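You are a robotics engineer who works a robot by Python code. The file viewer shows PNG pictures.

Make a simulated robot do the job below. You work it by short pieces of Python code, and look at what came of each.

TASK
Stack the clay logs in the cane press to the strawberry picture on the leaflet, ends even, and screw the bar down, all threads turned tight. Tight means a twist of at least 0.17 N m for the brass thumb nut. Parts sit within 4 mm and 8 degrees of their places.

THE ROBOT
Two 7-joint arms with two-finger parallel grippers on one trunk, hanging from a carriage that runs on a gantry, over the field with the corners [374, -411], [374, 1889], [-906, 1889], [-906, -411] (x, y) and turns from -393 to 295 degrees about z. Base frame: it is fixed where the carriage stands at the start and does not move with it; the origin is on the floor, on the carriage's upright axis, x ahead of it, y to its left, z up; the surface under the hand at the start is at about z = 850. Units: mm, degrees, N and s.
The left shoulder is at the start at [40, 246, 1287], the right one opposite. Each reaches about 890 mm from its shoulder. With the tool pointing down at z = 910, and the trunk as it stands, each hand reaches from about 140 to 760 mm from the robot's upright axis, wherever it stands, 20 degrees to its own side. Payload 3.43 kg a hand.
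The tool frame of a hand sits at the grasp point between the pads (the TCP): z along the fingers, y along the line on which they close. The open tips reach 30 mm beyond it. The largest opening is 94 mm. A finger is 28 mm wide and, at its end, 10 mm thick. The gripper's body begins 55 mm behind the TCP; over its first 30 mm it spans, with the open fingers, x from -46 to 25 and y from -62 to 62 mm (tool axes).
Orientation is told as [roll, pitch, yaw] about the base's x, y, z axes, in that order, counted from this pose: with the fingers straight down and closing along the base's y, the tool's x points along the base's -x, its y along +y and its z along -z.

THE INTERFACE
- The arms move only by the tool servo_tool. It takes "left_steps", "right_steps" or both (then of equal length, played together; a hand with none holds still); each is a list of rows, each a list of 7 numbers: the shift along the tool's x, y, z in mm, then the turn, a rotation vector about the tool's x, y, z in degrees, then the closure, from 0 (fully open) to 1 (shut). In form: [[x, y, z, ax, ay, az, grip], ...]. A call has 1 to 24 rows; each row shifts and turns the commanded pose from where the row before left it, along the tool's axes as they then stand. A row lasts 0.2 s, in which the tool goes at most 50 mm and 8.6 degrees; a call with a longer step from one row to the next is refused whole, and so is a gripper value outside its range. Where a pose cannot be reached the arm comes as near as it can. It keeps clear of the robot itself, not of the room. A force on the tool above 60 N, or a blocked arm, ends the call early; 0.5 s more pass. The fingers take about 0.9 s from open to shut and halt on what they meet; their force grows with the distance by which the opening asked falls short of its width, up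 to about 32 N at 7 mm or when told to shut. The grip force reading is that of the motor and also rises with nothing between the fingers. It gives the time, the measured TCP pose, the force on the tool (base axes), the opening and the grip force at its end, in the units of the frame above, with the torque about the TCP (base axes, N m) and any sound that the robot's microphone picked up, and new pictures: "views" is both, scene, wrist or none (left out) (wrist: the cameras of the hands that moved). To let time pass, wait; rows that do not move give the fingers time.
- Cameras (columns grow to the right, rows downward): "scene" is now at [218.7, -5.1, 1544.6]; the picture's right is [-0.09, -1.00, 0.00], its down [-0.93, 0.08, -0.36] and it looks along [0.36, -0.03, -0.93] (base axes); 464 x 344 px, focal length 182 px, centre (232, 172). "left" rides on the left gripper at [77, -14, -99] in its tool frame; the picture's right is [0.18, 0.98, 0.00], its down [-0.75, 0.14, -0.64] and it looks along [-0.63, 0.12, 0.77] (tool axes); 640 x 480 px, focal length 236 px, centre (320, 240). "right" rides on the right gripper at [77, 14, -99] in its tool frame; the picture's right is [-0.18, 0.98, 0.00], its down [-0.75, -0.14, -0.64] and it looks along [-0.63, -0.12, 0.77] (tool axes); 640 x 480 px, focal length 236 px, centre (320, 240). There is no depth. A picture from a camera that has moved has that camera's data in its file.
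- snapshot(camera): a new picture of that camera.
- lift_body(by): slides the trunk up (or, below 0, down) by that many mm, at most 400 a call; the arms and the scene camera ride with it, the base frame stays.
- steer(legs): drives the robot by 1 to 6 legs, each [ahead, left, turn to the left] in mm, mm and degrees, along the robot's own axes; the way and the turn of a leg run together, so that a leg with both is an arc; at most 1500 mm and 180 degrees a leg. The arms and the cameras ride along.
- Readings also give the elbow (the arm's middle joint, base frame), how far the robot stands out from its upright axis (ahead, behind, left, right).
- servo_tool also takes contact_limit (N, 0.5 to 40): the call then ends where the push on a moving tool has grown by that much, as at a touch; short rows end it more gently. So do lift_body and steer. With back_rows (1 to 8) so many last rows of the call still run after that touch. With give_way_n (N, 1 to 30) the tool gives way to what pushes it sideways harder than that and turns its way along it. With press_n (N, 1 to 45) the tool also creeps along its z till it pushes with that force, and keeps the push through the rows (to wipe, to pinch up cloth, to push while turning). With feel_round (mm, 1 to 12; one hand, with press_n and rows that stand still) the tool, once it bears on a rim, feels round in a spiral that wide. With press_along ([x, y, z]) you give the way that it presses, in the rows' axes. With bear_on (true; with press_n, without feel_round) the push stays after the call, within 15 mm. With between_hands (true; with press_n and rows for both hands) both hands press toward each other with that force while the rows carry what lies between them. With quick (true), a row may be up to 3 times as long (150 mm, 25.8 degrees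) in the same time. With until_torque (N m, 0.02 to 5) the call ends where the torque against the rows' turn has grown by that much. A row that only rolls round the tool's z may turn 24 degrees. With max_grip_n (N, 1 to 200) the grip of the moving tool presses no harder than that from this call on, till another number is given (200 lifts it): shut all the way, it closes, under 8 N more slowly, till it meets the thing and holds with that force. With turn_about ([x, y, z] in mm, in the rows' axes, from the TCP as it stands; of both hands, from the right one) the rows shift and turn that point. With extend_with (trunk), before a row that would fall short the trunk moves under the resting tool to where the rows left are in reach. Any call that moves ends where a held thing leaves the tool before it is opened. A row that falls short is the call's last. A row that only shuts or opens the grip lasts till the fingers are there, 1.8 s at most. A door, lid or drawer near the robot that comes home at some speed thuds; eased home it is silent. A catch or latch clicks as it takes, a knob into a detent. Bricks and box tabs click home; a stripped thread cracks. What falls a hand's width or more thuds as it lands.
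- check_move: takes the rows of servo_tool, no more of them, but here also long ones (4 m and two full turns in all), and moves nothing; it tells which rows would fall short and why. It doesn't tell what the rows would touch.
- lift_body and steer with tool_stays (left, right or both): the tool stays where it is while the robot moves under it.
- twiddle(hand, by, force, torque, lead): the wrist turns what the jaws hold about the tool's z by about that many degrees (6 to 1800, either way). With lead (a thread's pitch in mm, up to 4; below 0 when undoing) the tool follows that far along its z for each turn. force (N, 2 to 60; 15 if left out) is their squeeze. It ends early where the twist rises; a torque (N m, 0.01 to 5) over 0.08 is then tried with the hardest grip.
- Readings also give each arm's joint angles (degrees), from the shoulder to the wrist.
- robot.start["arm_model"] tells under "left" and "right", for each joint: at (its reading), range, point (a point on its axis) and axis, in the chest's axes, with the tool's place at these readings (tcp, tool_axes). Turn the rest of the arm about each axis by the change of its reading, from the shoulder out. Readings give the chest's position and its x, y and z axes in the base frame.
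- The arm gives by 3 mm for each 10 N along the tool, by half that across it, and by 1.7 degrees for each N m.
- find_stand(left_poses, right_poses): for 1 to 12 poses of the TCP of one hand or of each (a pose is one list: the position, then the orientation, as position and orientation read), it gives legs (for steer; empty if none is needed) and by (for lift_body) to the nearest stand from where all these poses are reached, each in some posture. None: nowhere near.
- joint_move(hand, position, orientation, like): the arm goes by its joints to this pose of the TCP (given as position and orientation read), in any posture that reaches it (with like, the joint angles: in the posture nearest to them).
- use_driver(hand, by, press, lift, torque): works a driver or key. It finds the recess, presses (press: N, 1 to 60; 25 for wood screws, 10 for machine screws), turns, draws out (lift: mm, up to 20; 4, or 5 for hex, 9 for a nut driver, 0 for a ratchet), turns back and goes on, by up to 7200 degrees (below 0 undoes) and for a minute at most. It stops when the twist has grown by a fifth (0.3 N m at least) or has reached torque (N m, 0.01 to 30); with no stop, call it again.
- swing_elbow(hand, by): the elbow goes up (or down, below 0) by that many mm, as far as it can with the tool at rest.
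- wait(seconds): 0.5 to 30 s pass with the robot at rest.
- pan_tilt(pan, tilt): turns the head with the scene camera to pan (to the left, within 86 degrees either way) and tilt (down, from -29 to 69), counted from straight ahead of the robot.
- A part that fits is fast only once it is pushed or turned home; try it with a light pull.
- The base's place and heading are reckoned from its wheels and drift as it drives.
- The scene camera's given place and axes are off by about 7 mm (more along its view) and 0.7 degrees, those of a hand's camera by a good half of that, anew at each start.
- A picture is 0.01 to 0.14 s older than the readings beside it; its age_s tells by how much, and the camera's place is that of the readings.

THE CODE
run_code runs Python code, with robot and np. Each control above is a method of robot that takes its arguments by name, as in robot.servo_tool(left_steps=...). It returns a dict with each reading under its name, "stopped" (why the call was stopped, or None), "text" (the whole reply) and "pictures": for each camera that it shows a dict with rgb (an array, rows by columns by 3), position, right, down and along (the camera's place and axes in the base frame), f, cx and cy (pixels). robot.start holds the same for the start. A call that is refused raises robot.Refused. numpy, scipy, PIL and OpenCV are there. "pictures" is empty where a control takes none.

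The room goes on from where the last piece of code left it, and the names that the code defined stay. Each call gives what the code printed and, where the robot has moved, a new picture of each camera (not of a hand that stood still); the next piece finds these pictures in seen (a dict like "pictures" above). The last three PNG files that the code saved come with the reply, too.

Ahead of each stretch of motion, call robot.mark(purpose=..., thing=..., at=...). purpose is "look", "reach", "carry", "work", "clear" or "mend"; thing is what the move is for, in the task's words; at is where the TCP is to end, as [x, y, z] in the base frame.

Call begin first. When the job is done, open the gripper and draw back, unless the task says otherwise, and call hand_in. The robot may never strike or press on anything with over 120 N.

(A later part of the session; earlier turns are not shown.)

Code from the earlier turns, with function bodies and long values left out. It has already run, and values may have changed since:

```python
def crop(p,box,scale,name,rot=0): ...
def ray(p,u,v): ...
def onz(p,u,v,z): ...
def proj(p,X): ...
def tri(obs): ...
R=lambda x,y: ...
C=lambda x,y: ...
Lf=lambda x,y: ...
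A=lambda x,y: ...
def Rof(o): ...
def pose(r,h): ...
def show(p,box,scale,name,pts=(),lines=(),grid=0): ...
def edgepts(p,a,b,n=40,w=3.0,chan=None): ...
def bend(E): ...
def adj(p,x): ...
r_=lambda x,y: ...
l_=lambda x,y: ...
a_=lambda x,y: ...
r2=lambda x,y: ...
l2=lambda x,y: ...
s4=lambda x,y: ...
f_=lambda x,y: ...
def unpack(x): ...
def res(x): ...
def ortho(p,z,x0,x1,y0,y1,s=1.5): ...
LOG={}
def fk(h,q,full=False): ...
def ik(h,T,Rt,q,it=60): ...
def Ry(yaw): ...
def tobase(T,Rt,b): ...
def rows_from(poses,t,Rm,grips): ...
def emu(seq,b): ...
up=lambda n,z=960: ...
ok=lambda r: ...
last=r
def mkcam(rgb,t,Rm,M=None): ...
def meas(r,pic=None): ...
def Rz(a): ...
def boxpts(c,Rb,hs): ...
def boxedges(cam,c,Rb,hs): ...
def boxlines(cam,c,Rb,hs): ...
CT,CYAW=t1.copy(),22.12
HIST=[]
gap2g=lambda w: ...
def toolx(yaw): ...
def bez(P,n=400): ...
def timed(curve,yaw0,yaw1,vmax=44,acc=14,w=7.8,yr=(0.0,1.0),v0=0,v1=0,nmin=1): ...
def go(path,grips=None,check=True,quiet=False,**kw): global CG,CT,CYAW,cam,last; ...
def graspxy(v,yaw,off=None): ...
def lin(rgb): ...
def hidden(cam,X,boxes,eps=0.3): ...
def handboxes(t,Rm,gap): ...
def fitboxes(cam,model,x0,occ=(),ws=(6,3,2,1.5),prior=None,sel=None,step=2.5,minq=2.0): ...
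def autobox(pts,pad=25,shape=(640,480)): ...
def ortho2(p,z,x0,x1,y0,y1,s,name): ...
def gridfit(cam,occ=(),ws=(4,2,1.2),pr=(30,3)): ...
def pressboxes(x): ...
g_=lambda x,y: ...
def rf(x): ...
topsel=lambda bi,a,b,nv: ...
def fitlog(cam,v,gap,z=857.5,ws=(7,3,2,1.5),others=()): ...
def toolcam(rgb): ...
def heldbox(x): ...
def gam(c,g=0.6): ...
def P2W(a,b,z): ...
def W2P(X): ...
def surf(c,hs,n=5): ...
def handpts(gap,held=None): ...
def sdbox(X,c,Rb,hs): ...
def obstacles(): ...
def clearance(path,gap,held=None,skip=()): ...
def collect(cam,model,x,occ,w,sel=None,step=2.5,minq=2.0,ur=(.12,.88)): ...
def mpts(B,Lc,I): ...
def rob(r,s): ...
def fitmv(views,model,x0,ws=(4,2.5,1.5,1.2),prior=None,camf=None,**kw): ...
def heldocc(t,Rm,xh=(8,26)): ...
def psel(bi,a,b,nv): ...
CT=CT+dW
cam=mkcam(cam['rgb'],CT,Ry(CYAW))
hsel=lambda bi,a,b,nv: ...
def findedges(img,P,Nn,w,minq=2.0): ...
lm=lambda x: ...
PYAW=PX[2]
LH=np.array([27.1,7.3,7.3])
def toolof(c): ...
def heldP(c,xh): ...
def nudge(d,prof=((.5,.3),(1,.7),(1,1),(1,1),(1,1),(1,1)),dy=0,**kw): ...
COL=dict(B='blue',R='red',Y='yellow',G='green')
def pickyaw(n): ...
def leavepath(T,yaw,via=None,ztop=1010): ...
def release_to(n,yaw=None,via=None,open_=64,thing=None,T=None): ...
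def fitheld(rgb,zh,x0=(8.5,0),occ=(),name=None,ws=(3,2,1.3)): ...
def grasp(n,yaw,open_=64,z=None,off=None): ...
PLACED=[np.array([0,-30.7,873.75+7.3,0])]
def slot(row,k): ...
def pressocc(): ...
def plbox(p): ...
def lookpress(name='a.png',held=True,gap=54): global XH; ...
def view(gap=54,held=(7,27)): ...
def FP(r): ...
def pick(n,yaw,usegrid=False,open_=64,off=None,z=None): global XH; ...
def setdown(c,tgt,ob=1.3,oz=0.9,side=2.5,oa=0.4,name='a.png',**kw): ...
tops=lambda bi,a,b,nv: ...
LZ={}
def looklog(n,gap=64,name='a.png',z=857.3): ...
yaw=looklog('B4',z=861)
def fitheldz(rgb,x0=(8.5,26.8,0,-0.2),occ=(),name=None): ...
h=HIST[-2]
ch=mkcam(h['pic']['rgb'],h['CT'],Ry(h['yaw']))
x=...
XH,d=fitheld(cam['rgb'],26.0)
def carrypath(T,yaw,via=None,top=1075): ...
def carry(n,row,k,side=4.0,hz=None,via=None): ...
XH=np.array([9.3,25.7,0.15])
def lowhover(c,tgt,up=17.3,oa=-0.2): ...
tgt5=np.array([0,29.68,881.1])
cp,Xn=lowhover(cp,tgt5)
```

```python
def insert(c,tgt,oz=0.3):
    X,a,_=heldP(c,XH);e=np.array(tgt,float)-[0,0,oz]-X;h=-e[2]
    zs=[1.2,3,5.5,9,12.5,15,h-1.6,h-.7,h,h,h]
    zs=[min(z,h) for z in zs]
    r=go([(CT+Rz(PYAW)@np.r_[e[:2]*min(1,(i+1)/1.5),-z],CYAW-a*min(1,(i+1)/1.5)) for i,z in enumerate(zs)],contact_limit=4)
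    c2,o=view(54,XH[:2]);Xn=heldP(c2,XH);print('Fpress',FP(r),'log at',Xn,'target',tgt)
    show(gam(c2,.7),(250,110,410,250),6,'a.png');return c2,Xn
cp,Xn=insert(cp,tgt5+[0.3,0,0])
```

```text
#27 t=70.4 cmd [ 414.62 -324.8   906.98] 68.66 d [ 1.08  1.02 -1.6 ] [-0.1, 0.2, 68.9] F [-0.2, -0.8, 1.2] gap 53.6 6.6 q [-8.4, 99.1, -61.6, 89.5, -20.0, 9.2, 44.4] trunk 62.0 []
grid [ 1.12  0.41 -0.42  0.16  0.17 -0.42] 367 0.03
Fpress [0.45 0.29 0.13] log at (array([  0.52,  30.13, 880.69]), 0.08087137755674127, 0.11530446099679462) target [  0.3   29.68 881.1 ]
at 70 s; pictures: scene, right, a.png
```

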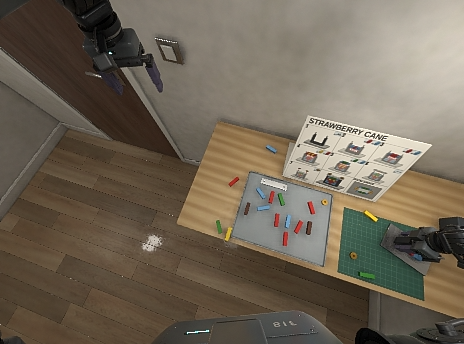

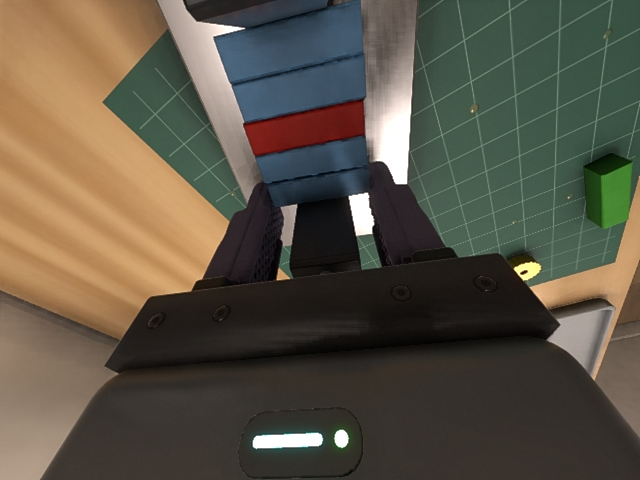

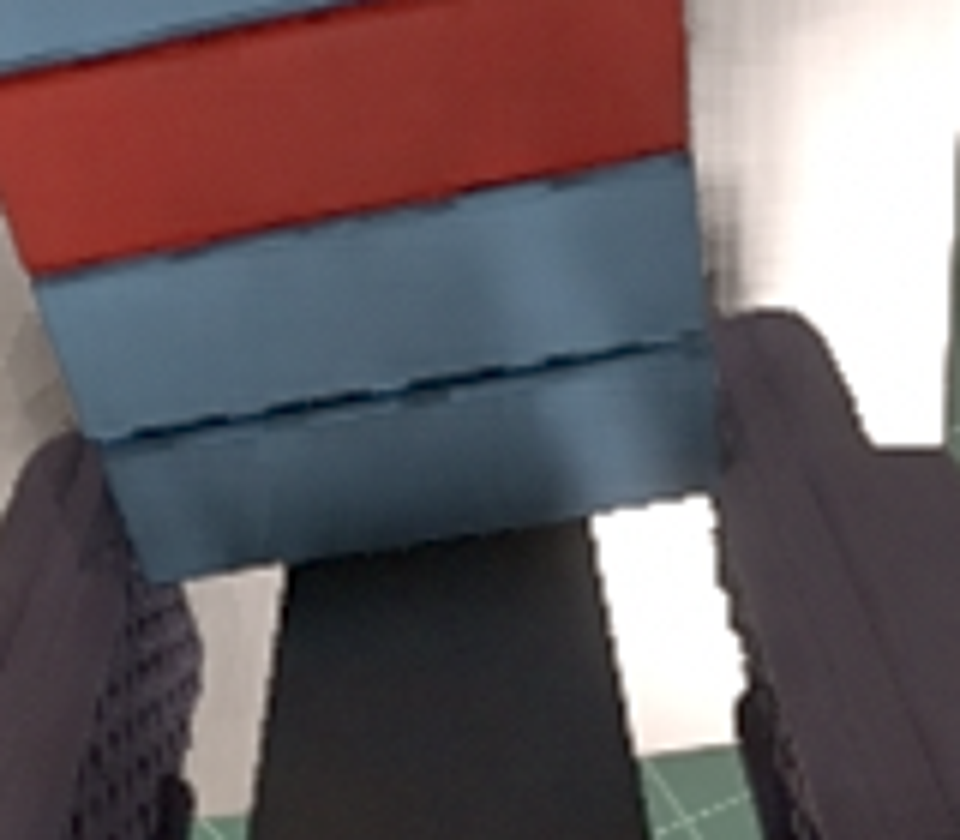

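```python
PLACED.append(np.array([0.5,29.9,881.05,0.08]));STACKZ=888.6
TRAY=['B5','B6','B7','R2','R3','R4','R5','R6','G2','N1','N2']
def fingerclear(n,yaw,gap=64,off=None):
    T=graspxy(LOG[n],yaw,off)+[0,0,857];out={}
    Q=np.array([[a,s*(gap/2+b),0] for s in(-1,1) for a in np.linspace(-14,14,15) for b in np.linspace(0,10,6)])@Ry(yaw).T+T
    ob={k:(np.r_[v[:2],857],Rz(v[2]),LH) for k,v in LOG.items() if k!=n};ob['bar']=(np.array([506.3,213,857]),np.eye(3),np.array([15,60,5]))
    for k,b in ob.items():
        d=sdbox(Q,*b).min()
        if d<12: out[k]=round(float(d),1)
    return out
for n,off in(('B6',-6),('R2',None),('R3',None),('R5',None),('B5',None),('R4',None),('R6',None),('B7',None),('G2',None),('Y2',None),('G3',None)): print(n,fingerclear(n,LOG[n][2]+90,64,off))
yaw=LOG['B6'][2]+90
r=release_to('B6',T=graspxy(LOG['B6'],yaw,-6)+[0,0,932])
OFF=-6;yaw=looklog('B6',z=862);OFF=8.8
```

```text
B6 {'R6': 6.3}
R2 {}
R3 {'B5': 11.4, 'R4': 5.6}
R5 {}
B5 {'R4': 2.9}
R4 {'B5': 3.0}
R6 {'B6': -1.2, 'bar': 6.2}
B7 {'B6': 11.3, 'R6': 6.4}
G2 {'R6': -1.9, 'bar': 5.4}
Y2 {}
G3 {}
18 {'stud-1': 30.7, 'post1': 10.7, 'stud1': 8.7}
#29 t=75.7 cmd [379.42 230.9  932.  ] 26.54 d [ 1.15  0.93 -1.18] [-0.3, -0.2, 26.9] F [0.3, -0.3, -0.6] gap 63.2 0.1 q [66.9, 34.7, -103.1, 111.6, -72.1, -27.3, 160.1] trunk 62.0 []
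B6 map [384.78 233.59 -63.46 862.  ] seen [383.98 232.75 -65.15 862.39] 184 0.15
at 76 s; pictures: scene, right, a.png
```

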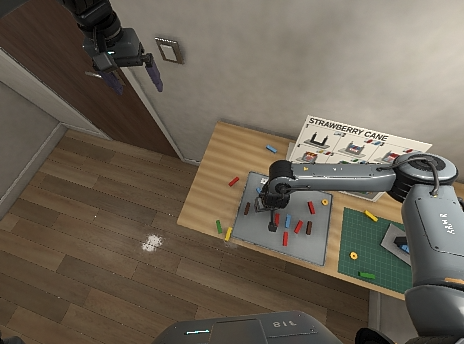

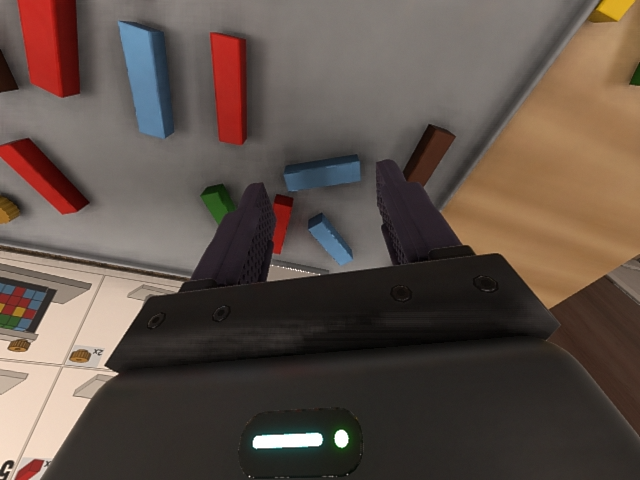

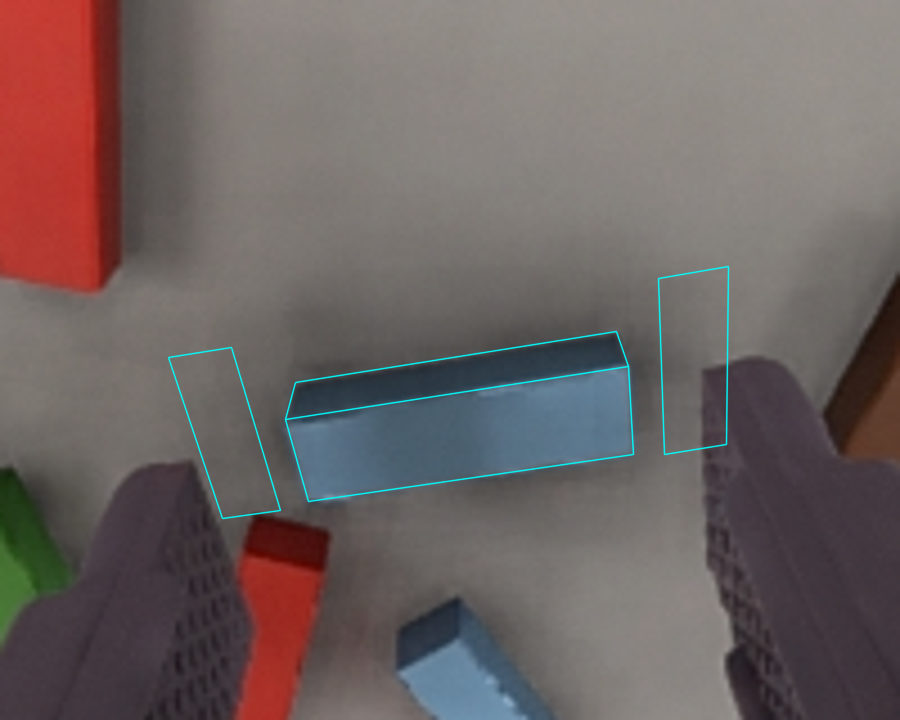

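```python
def remap(names,gap=64):
    o=handboxes(CT,Ry(CYAW),gap)
    for n in names:
        z=862 if n in TRAY else 857.3
        try:
            x,D=fitmv([(cam,o)],lambda x:[(np.r_[x[:2],z],Rz(x[2]),LH)],LOG[n],sel=lambda bi,a,b,nv:1.0 if (a[2]>0 and b[2]>0) else 0.3,ws=(7,4,2,1.5),prior=lambda x:(x-LOG[n])*.2)
            print(n,LOG[n],x,D[0]['n'],D[0]['med'])
            if np.abs(x-LOG[n]).max()<5 and D[0]['n']>40 and D[0]['med']<.6: LOG[n]=x
        except Exception as e: print(n,'not seen')
remap(['R5','B5','B7','R6'])
def pick(n,yaw,open_=64,off=None):
    global XH
    r=grasp(n,yaw,open_,LZ[n]+27.2,off)
    assert 52<r['right_finger_gap']<55.5 and r['right_finger_force']>4 and not r['stopped'],'grip?'
    XH,d=fitheld(cam['rgb'],26.5,(OFF if off is None else off,0));XH[2]=0;print('in hand',XH,d['med'])
    HIST[-1]['picked']=(n,LOG.pop(n))
def refineheld(c):
    global XH
    t,Rt=toolof(c);oc=[(Rt.T@(b[0]-t),Rt.T@b[1],b[2]+.8) for b in pressocc()]
    x,d=fitheldz(cam['rgb'],(XH[0],XH[1]+.7,0,-.1),oc);z=float(np.clip(.5*(x[1]-.75)+.5*26.5,25.5,27.5))
    XH,d2=fitheld(cam['rgb'],z,(XH[0],XH[2]),oc,ws=(2.5,2,1.3));print('scale fit',x,'-> held',XH)
pick('B6',yaw,off=-6)
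r=carry('B',1,0,side=8,hz=980);cp=lookpress();refineheld(cp)
```

```text
R5 [351.89 166.04   5.66] [350.67 165.89   5.09] 162 0.1
B5 [360.47 120.07   1.54] [359.23 119.85  -0.05] 179 0.22
B7 [445.84 259.67  50.64] [445.85 259.75  50.01] 80 0.12
R6 [443.08 210.39   0.57] [442.56 209.32  -0.32] 40 0.1
#30 t=78.6 cmd [378.53 230.23 889.59] 24.85 d [ 0.24  0.41 -0.97] [0.2, 0.0, 25.0] F [0.1, 0.2, 0.2] gap 53.6 6.8 q [62.2, 33.9, -104.3, 105.6, -66.2, -29.9, 155.4] trunk 62.0 []
in hand [-6.21 26.5   0.  ] 0.38
19 1075 {'post-1': 14.3, 'stud-1': 13.0, 'stud1': 37.2}
#31 t=82.8 cmd [ 389.88 -388.04  980.  ] 68.86 d [ 0.09  0.8  -2.83] [0.1, 0.1, 68.9] F [-0.6, 0.2, -1.0] gap 53.6 6.7 q [69.7, 111.7, -113.1, 87.3, -48.3, 9.2, 20.7] trunk 62.0 []
grid [ 0.66 -0.09 -1.76 -0.01  0.2  -0.15] 424 0.04
held [-6.93 26.5  -0.6 ] 226 0.25 in press (array([ -0.19, -21.79, 951.75]), 0.8453970324582009, -0.05203293197597702)
last placed not seen OpenCV(4.12.0) /io/opencv/modules/imgproc/src/imgwarp.cpp:1703: error: (-215:Assertion failed) !_map1.empty() in function 'remap'

scale fit [-7.21 27.03 -0.33 -0.17] -> held [-6.86 26.39 -0.61]
at 83 s; pictures: scene, right, a.png
```

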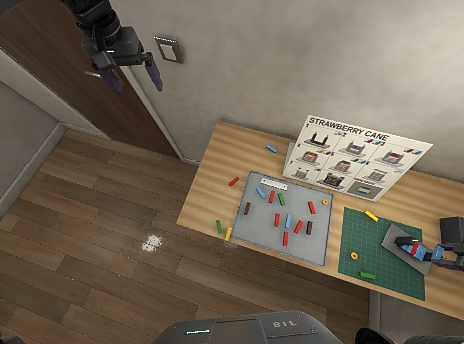

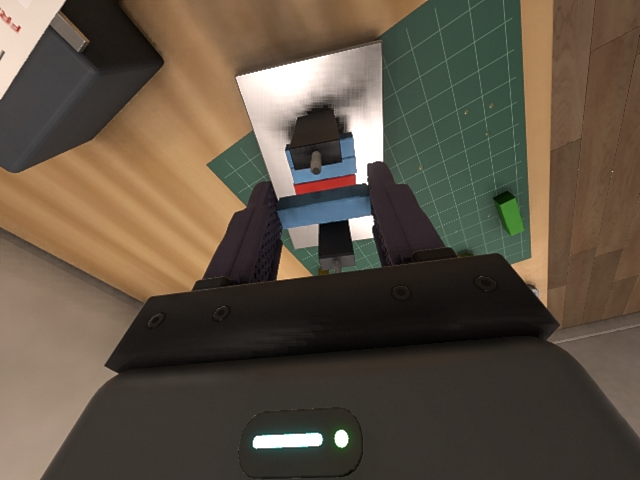

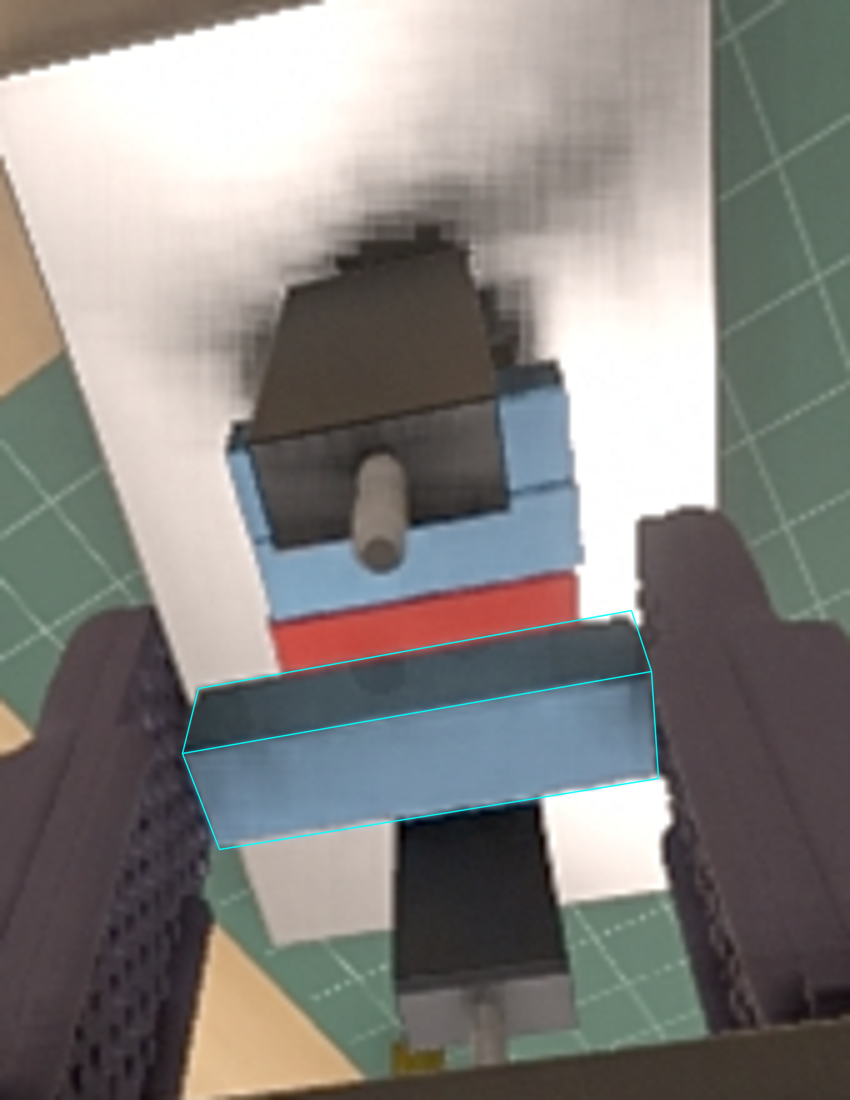

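```python
def setdown(c,tgt,ob=1.15,oz=1.2,side=2.5,name='a.png',**kw):
    X,a,_=heldP(c,XH*[1,1,.4]);tgt=np.array(tgt,float);e=tgt+[0,-ob,-oz]-X;h=-e[2]
    e[0]=tgt[0]-0.4-W2P(CT)[0]
    cur=bez([[0,0,0],e+[0,side+ob,max(h*.45,6)],e+[0,side+ob,1.8],e+[0,side*.5+ob,1.6]])
    p1=timed(cur,CYAW,CYAW-a,vmax=16,acc=5,yr=(0,.6),v1=1.5)
    pts=[p for p,y in p1]+[e+[0,ob*.7,1.5],e+[0,0,1.3],e+[0,0,.5],e,e,e]
    ys=[y for p,y in p1]+[CYAW-a]*6
    r=go([(CT+Rz(PYAW)@p,y) for p,y in zip(pts,ys)],**kw)
    c2,o=view(54,XH[:2]);Xn=heldP(c2,XH*[1,1,.4]);print('Fpress',FP(r),r['right_moment'],'log at',Xn,'target',tgt)
    show(gam(c2,.7),(250,110,410,250),5,name)
    return c2,Xn
ZR=lambda row:881.2+14.8*row
cp,Xn=setdown(cp,[0.4,-30.7,ZR(1)])
```

```text
#32 t=85.5 cmd [ 386.65 -397.5   922.95] 68.37 d [ 1.1   1.48 -1.2 ] [-0.1, -0.2, 68.6] F [0.8, 2.5, 1.7] gap 53.6 6.2 q [70.2, 104.1, -126.0, 80.2, -35.5, 12.8, 24.7] trunk 62.0 []
grid [ 1.03  0.62 -0.72 -0.16  0.08 -0.23] 295 0.02
Fpress [-0.21  2.68  0.89] [0.05, -0.04, -0.01] log at (array([  0.75, -30.78, 896.05]), -0.01934979188694514, 0.11875801094280544) target [  0.4 -30.7 896. ]
at 86 s; pictures: scene, right, a.png
```

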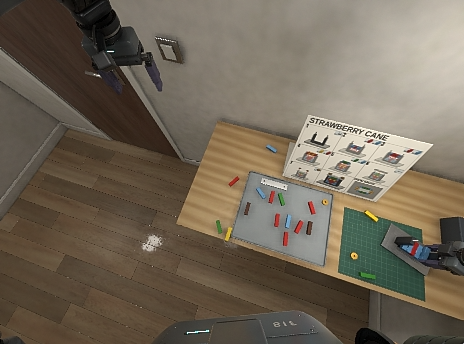

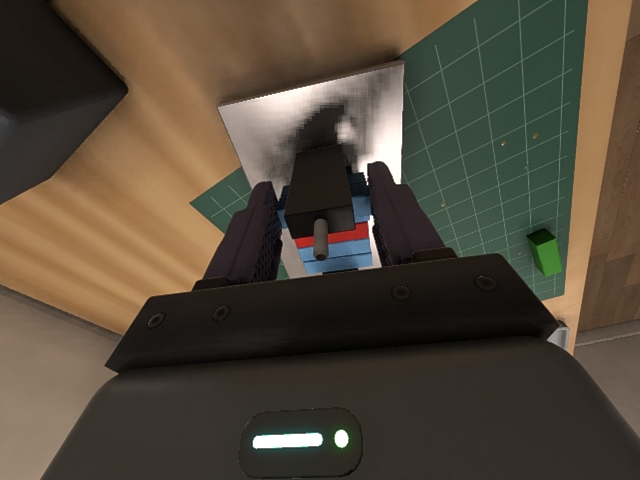

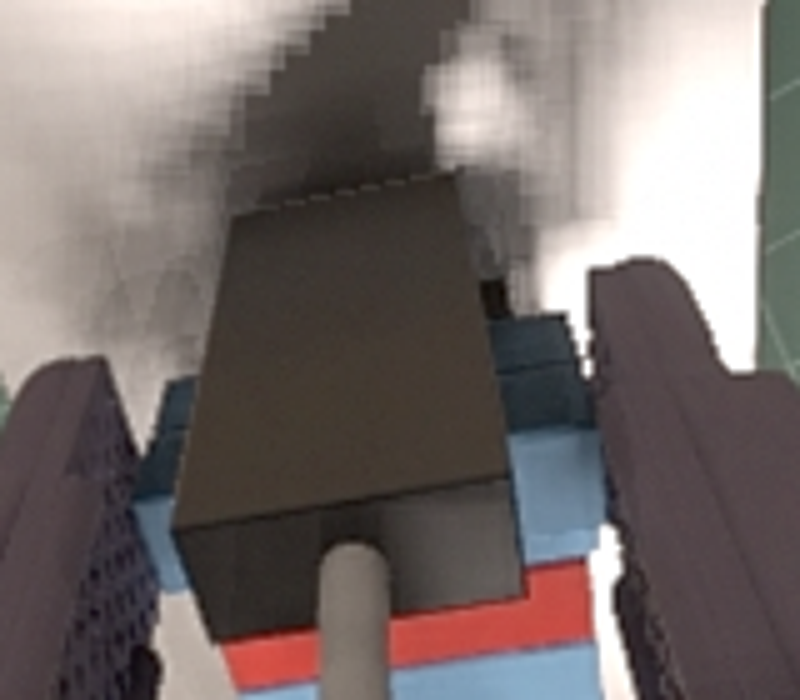

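```python
def commit(Xn,row): PLACED.append(np.array([Xn[0][0],Xn[0][1],ZR(row)-.15,Xn[1]]))
def nxt(n,yaw=None,via=None,open_=64):
    z=862 if n in TRAY else 857.3
    yaw=pickyaw(n) if yaw is None else yaw
    r=release_to(n,yaw,via,open_,T=graspxy(LOG[n],yaw)+[0,0,z+70.5])
    y=looklog(n,open_,z=z);print('finger room',fingerclear(n,y,open_));return y
commit(Xn,1)
yaw=nxt('R2')
```

```text
15 {'post-1': 14.9, 'stud-1': 24.7, 'post1': 38.4, 'stud1': 24.6}
#34 t=89.8 cmd [444.67  44.78 932.5 ] 116.5 d [-0.07  1.38 -1.83] [-0.2, 0.3, 116.8] F [0.1, -0.2, -1.0] gap 63.7 0.2 q [67.4, 66.9, -106.0, 115.0, -59.2, -23.1, 38.5] trunk 62.0 []
R2 map [448.6  36.9  26.5 862. ] seen [448.26  33.53  26.04 863.57] 201 0.09
finger room {}
at 90 s; pictures: scene, right, a.png
```

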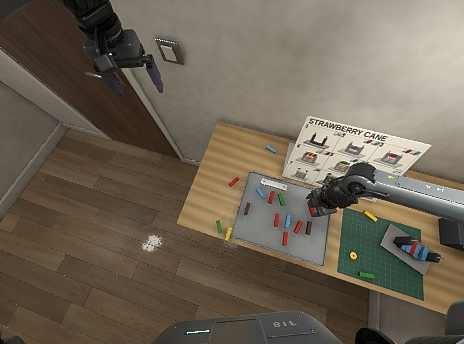

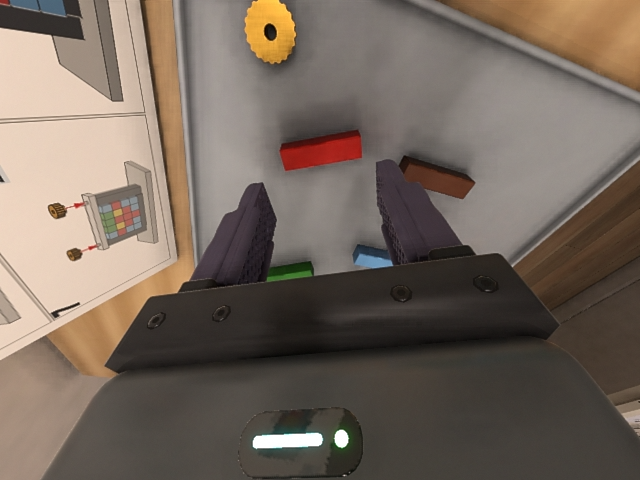

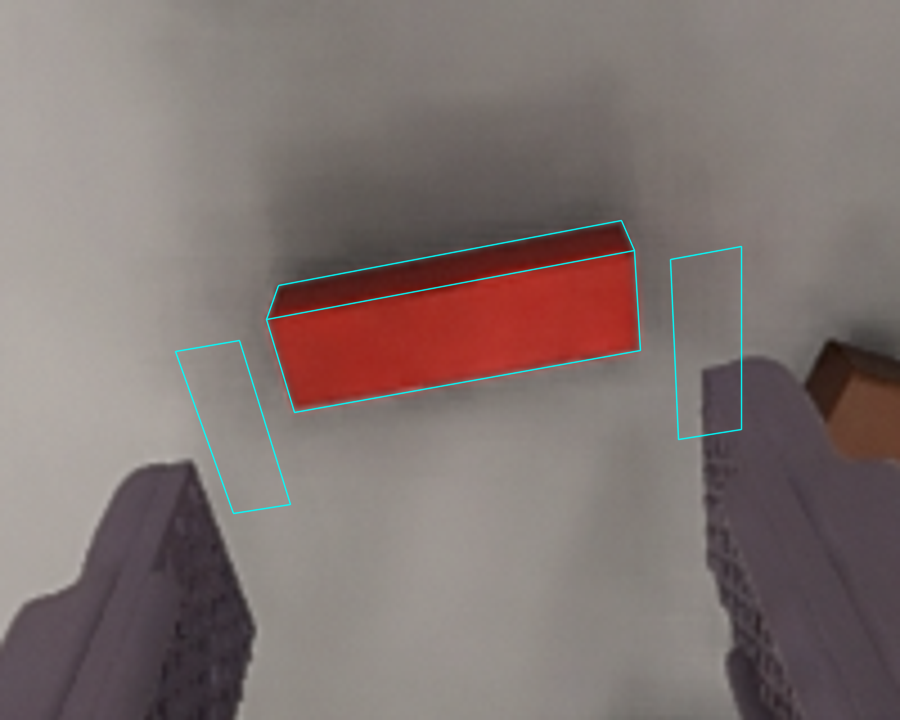

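```python
def lookpress(name='b.png',held=True,gap=54):
    global XH,SEEN
    c,o=view(gap,XH[:2] if held else None);ln=[];SEEN=None
    if held:
        refineheld(c);t,Rt=toolof(c);ln+=boxlines(c,t+Rt@[XH[0],0,XH[1]],Rt@Rz(90+XH[2]),LH);print('in press',heldP(c,XH))
    p=PLACED[-1]
    try:
        x,D=fitmv([(c,o+[(b[0],b[1],b[2]+.6) for b in pressocc()]+[plbox(q) for q in PLACED[:-1]])],lambda x:[plbox([x[0],x[1],p[2],x[2]])],[p[0],p[1],p[3]],sel=lambda bi,a,b,nv:1.0 if (a[2]>0 and b[2]>0 and not(a[1]==b[1]==-1)) else 0,step=1.0,ws=(2.5,1.5,1.2),prior=lambda x:(x-[p[0],p[1],p[3]])*.3,ur=(.03,.97))
        print('last placed: was',p,'seen',x,D[0]['n'],D[0]['med']);ln+=D[0]['lines'];SEEN=x
    except Exception as e: print('last placed not seen')
    show(gam(c,.7),(240,30,410,260),4,name,lines=ln)
    return c
def place(n,row,k,via=None):
    global cp,Xn
    r=carry(n,row,k,via=via,side=4 if k else 8,hz=None if k else 980);cp=lookpress()
    assert 52.5<last['right_finger_gap']<55
    if k==0: cp,Xn=setdown(cp,[0.4,-30.7,ZR(row)]);return
    p=PLACED[-1]
    assert SEEN is not None and abs(SEEN[1]-p[1])<.7 and abs(SEEN[0]-p[0])<1.5 and abs(SEEN[2])<1.5,'neighbour moved?'
    assert XH[0]>7.4,'seat'
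    if k<4: cp,Xn=setdown(cp,[0.4,(p[1]+SEEN[1])/2+14.8,ZR(row)])
    else:
        global tgt5
        tgt5=np.array([0.4,((p[1]+SEEN[1])/2+7.4+38.05)/2,ZR(row)]);cp,Xn=lowhover(cp,tgt5)
pick('R2',yaw);place('R',1,1)
```

```text
#35 t=92.1 cmd [444.4   41.44 890.77] 116.04 d [ 1.58 -0.65 -2.01] [-0.2, 0.4, 116.2] F [-0.5, 0.0, 1.0] gap 53.4 6.6 q [62.6, 64.2, -107.1, 108.8, -52.7, -23.9, 34.5] trunk 62.0 []
in hand [ 8.09 26.5   0.  ] 0.27
15 1075 {'post-1': 19.1, 'stud-1': 23.8, 'post1': 30.4, 'stud1': 33.2}
#36 t=95.5 cmd [ 398.95 -364.6   965.  ] 68.86 d [ 0.77  0.8  -0.82] [-0.1, 0.2, 68.7] F [0.1, 0.0, 0.0] gap 53.7 6.2 q [73.9, 110.3, -116.5, 89.3, -48.4, 5.8, 23.4] trunk 62.0 []
grid [ 0.3   0.18 -0.48  0.13 -0.07 -0.03] 459 0.04
scale fit [ 7.42 27.47  0.24 -0.02] -> held [ 7.78 26.61 -0.09]
in press (array([ -0.06, -11.64, 937.76]), 0.06260303384584813, 0.04722426959998757)
last placed: was [  0.75 -30.78 895.85  -0.02] seen [  0.96 -30.81  -0.02] 126 0.14
#37 t=98.0 cmd [ 397.33 -369.88  922.04] 68.85 d [ 1.32  1.26 -0.19] [-0.1, 0.1, 68.7] F [0.5, 1.5, 6.4] gap 53.7 6.5 q [73.6, 104.4, -125.7, 84.3, -38.7, 8.4, 26.0] trunk 62.0 []
grid [ 1.52  1.02  0.64  0.08 -0.11 -0.14] 329 0.02
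Fpress [-0.46  2.24  6.2 ] [0.02, 0.03, 0.0] log at (array([  1.36, -15.85, 895.98]), 0.05752253503879263, 0.16049743154942378) target [  0.4 -16.  896. ]
at 98 s; pictures: scene, right, b.png, a.png
```

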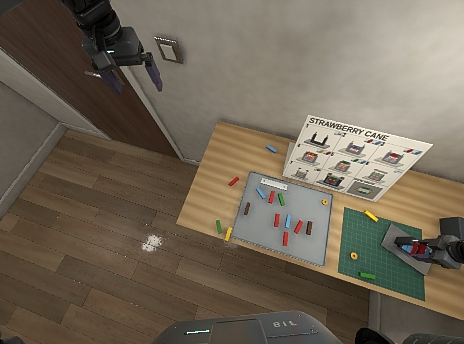

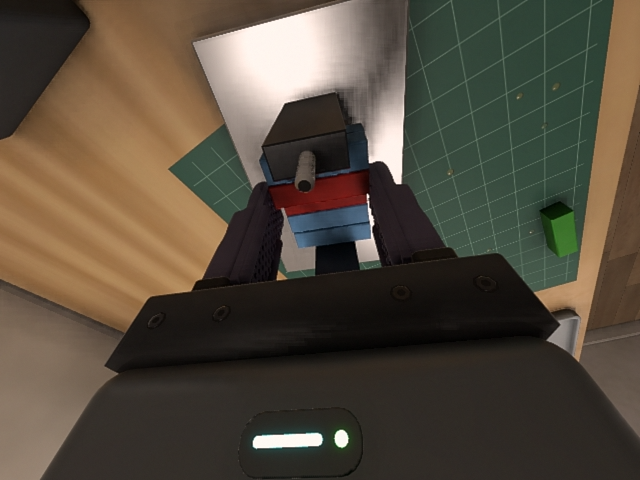

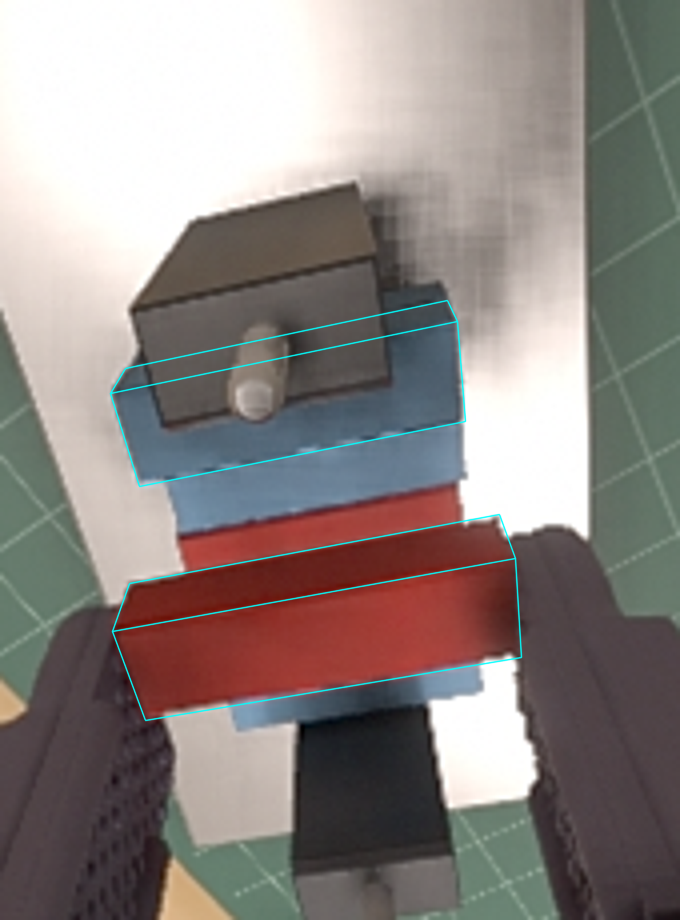

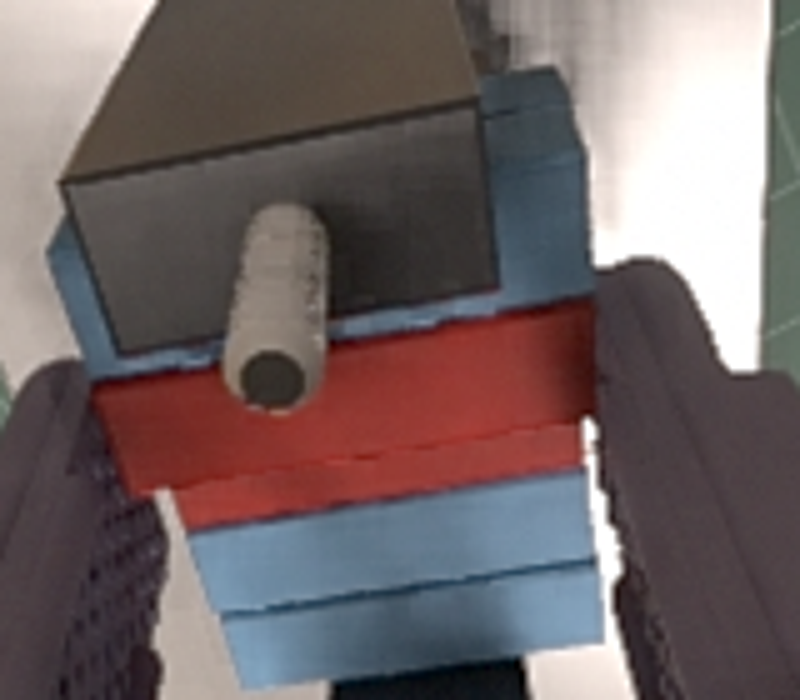

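```python
def setdown(c,tgt,ob=1.15,side=2.5,name='a.png',**kw):
    X,a,_=heldP(c,XH*[1,1,.4]);tgt=np.array(tgt,float);e=tgt+[0,-ob,0]-X
    e[0]=tgt[0]-0.8-W2P(CT)[0];e[2]=0.7*(tgt[2]+XH[1]+0.2-CT[2])+0.3*(e[2]-0.9);h=-e[2]
    cur=bez([[0,0,0],e+[0,side+ob,max(h*.45,6)],e+[0,side+ob,1.8],e+[0,side*.5+ob,1.6]])
    p1=timed(cur,CYAW,CYAW-a,vmax=16,acc=5,yr=(0,.6),v1=1.5)
    pts=[p for p,y in p1]+[e+[0,ob*.7,1.5],e+[0,0,1.3],e+[0,0,.5],e,e,e]
    ys=[y for p,y in p1]+[CYAW-a]*6
    r=go([(CT+Rz(PYAW)@p,y) for p,y in zip(pts,ys)],**kw)
    c2,o=view(54,XH[:2]);Xn=heldP(c2,XH*[1,1,.4]);print('Fpress',FP(r),r['right_moment'],'log at',Xn,'target',tgt)
    show(gam(c2,.7),(250,110,410,250),5,name)
    return c2,Xn
commit(Xn,1)
yaw=nxt('R3');remap(['R4','N1']);print(fingerclear('R3',yaw))
```

```text
16 {'post-1': 21.4, 'stud-1': 24.8, 'post1': 22.3, 'stud1': 15.1}
#39 t=102.9 cmd [353.32  81.26 932.5 ] 74.5 d [ 0.58 -0.13 -1.59] [-0.1, 0.3, 74.5] F [-0.3, 0.3, 0.4] gap 63.6 0.1 q [66.7, 61.6, -111.5, 127.6, -61.1, -33.5, 97.0] trunk 65.0 []
R3 map [350.97  72.78 -15.5  862.  ] seen [352.01  73.42 -15.48 863.01] 197 0.13
finger room {'B5': 9.9, 'R4': 5.3}
R4 [288.17 115.8    6.43] [288.36 117.46   6.32] 54 0.27
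N1 [360.47  29.29   0.01] [360.01  30.31   0.51] 134 0.53
{'B5': 9.9, 'R4': 6.8}
at 103 s; pictures: scene, right, a.png
```

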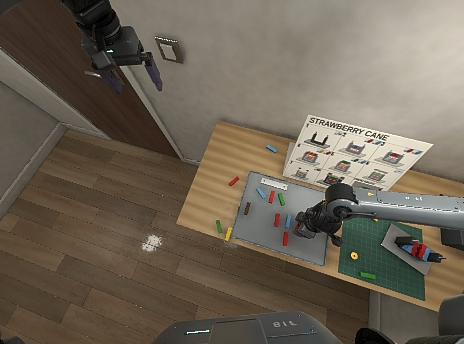

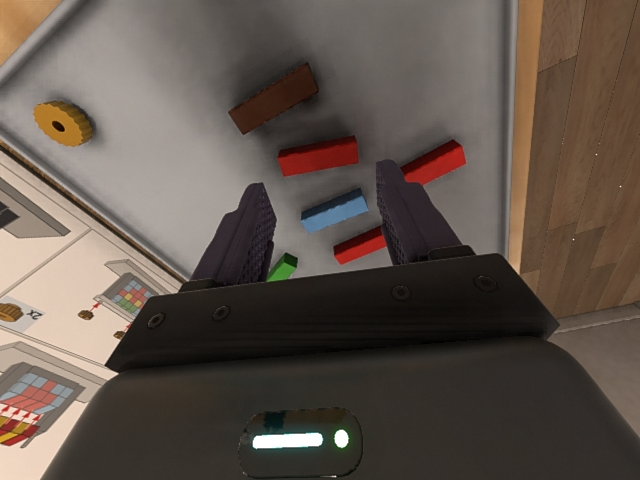

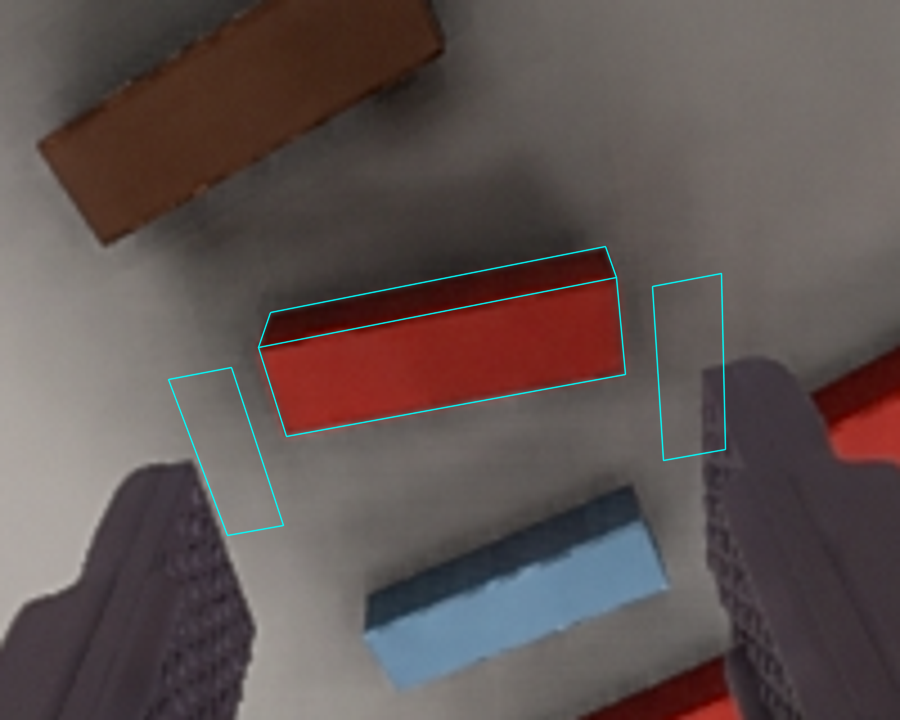

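```python
OFF=9.2
pick('R3',yaw);place('R',1,2)
```

```text
#40 t=105.3 cmd [354.46  82.28 890.21] 74.52 d [ 0.37  0.45 -2.17] [0.2, -0.1, 74.5] F [0.1, 0.5, -0.4] gap 53.8 6.4 q [61.6, 59.4, -112.2, 120.8, -53.4, -34.9, 90.2] trunk 65.0 []
in hand [10.19 26.5   0.  ] 0.21
16 1075 {'post-1': 33.9, 'stud-1': 38.6, 'post1': 16.1, 'stud1': 23.5}
#41 t=109.0 cmd [ 405.05 -348.81  965.  ] 68.86 d [ 0.56 -0.19 -1.97] [0.0, 0.1, 68.8] F [-0.3, 0.5, -0.2] gap 53.8 6.5 q [74.4, 109.9, -115.9, 91.4, -49.4, 4.2, 25.1] trunk 65.0 []
grid [ 0.41 -0.48 -1.18  0.12  0.05 -0.11] 514 0.04
scale fit [ 9.53 27.52 -0.05 -0.05] -> held [ 9.89 26.64 -0.53]
in press (array([  0.06,   2.67, 937.06]), 0.645766031593032, 0.010025676356440492)
last placed: was [  1.36 -15.85 895.85   0.06] seen [  1.35 -15.81  -0.01] 129 0.16
#42 t=111.4 cmd [ 403.3  -353.34  922.9 ] 68.53 d [ 0.86  1.38 -1.01] [0.0, 0.1, 68.8] F [0.5, -0.2, 1.5] gap 53.8 6.3 q [73.7, 104.4, -124.4, 86.8, -40.1, 6.3, 27.5] trunk 65.0 []
grid [ 1.06  0.65  0.    0.17  0.22 -0.35] 368 0.02
Fpress [0.01 1.36 1.63] [-0.02, 0.01, 0.01] log at (array([ -0.07,  -0.95, 896.09]), 0.29275909560539054, 0.027276976023407475) target [  0.4   -1.03 896.  ]
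at 111 s; pictures: scene, right, b.png, a.png
```

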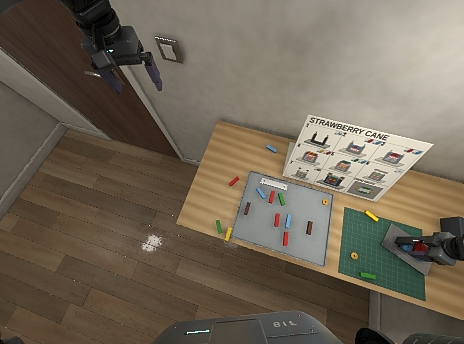

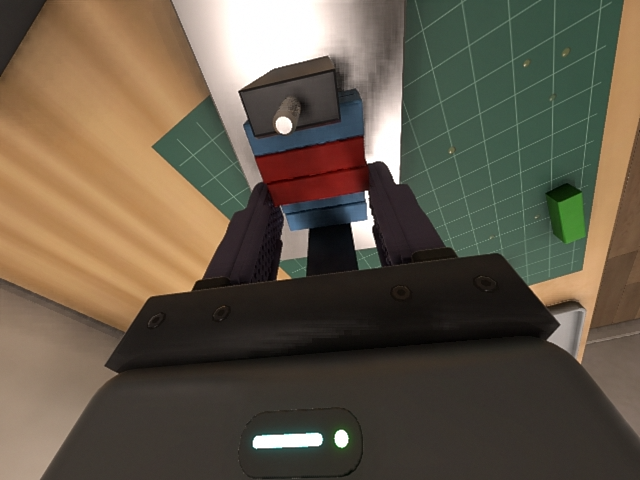

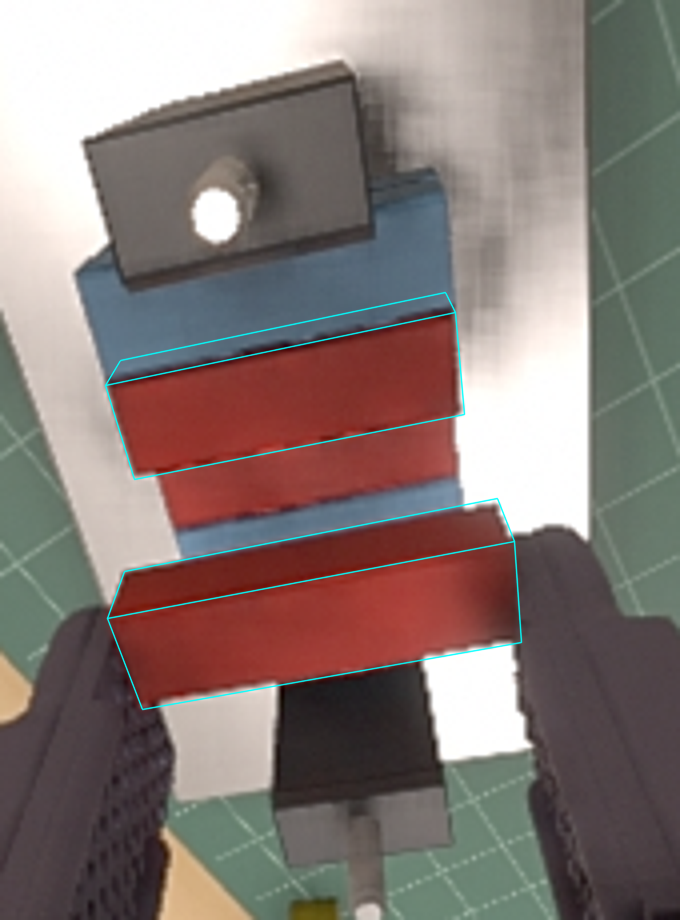

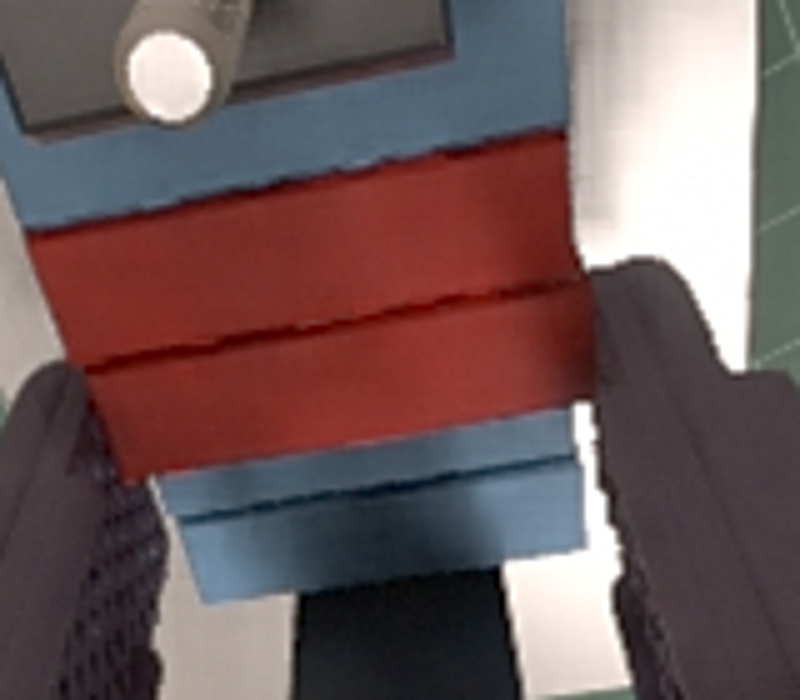

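```python
commit(Xn,1);OFF=9.0
yaw=nxt('R5');remap(['R4','B5','G2','R6']);print(fingerclear('R5',yaw))
```

```text
17 {'post-1': 34.6, 'stud-1': 35.3, 'post1': 11.5, 'stud1': 11.2}
#44 t=116.2 cmd [349.87 174.86 932.5 ] 95.09 d [ 0.99  1.45 -2.79] [-0.1, 0.3, 94.8] F [1.0, 1.0, 0.4] gap 63.6 0.0 q [69.4, 42.4, -110.6, 122.0, -67.6, -30.9, 93.6] trunk 65.0 []
R5 map [350.67 165.89   5.09 862.  ] seen [351.87 165.63   5.43 863.68] 199 0.16
finger room {}
R4 [288.36 117.46   6.32] [287.98 115.56   6.55] 171 0.37
B5 [359.23 119.85  -0.05] [361.1  119.61   0.19] 133 0.32
G2 [446.86 167.52  29.83] [447.11 167.12  29.11] 85 0.3
R6 [443.08 210.39   0.57] [444.18 210.78  -0.49] 33 0.22
{}
at 116 s; pictures: scene, right, a.png
```

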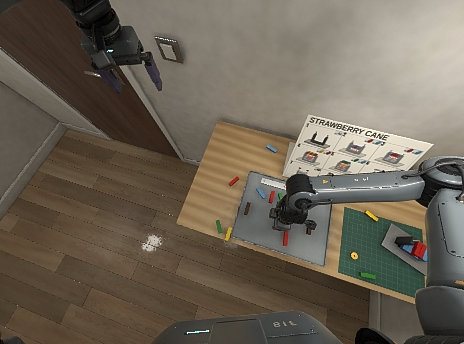

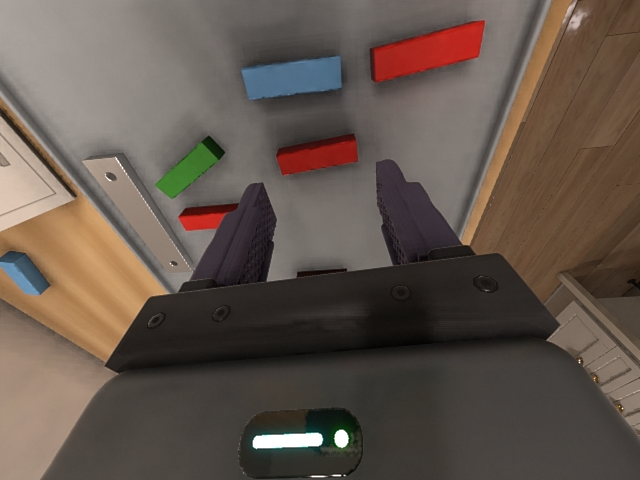

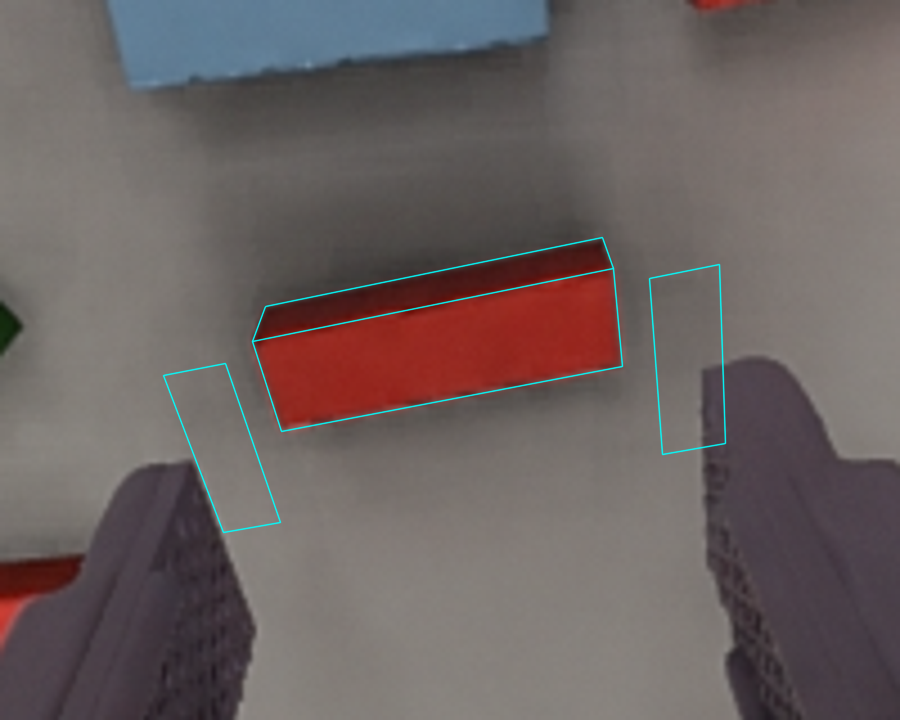

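```python
pick('R5',yaw);place('R',1,3)
```

```text
#45 t=118.7 cmd [351.02 174.59 890.88] 95.43 d [ 0.37  0.59 -1.85] [-0.1, 0.2, 95.4] F [0.7, -0.5, 0.6] gap 53.6 6.6 q [64.9, 41.4, -111.8, 115.6, -61.6, -33.2, 86.2] trunk 65.0 []
in hand [ 9.14 26.5   0.  ] 0.46
17 1075 {'post1': 11.6, 'stud1': 12.0}
#46 t=122.6 cmd [ 410.02 -335.96  965.  ] 68.86 d [ 0.34  0.48 -1.34] [-0.1, 0.3, 69.0] F [-0.4, 0.5, 0.3] gap 53.6 6.0 q [80.8, 110.2, -119.1, 92.6, -52.2, 1.3, 25.1] trunk 65.0 []
grid [ 0.78 -0.07 -0.42  0.27  0.14 -0.38] 544 0.04
scale fit [ 8.12 28.38  0.17  0.  ] -> held [ 8.75 27.06 -0.12]
in press (array([  0.12,  17.8 , 937.22]), 0.5040797089164653, 0.08230661567170364)
last placed: was [ -0.07  -0.95 895.85   0.29] seen [ 0.21 -0.82 -0.15] 129 0.1
#47 t=125.0 cmd [ 408.21 -340.65  923.15] 68.43 d [0.8  0.88 0.39] [-0.2, 0.2, 68.6] F [0.0, 2.7, 2.2] gap 53.6 6.2 q [76.3, 104.5, -125.2, 88.4, -41.6, 4.4, 28.4] trunk 65.0 []
grid [ 0.7   0.57  0.63  0.14  0.05 -0.39] 390 0.03
Fpress [-0.73  2.05  2.79] [0.04, 0.02, 0.02] log at (array([  0.02,  13.58, 896.56]), -0.05173523057888156, 0.1830941711779162) target [  0.4   13.92 896.  ]
at 125 s; pictures: scene, right, b.png, a.png
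```

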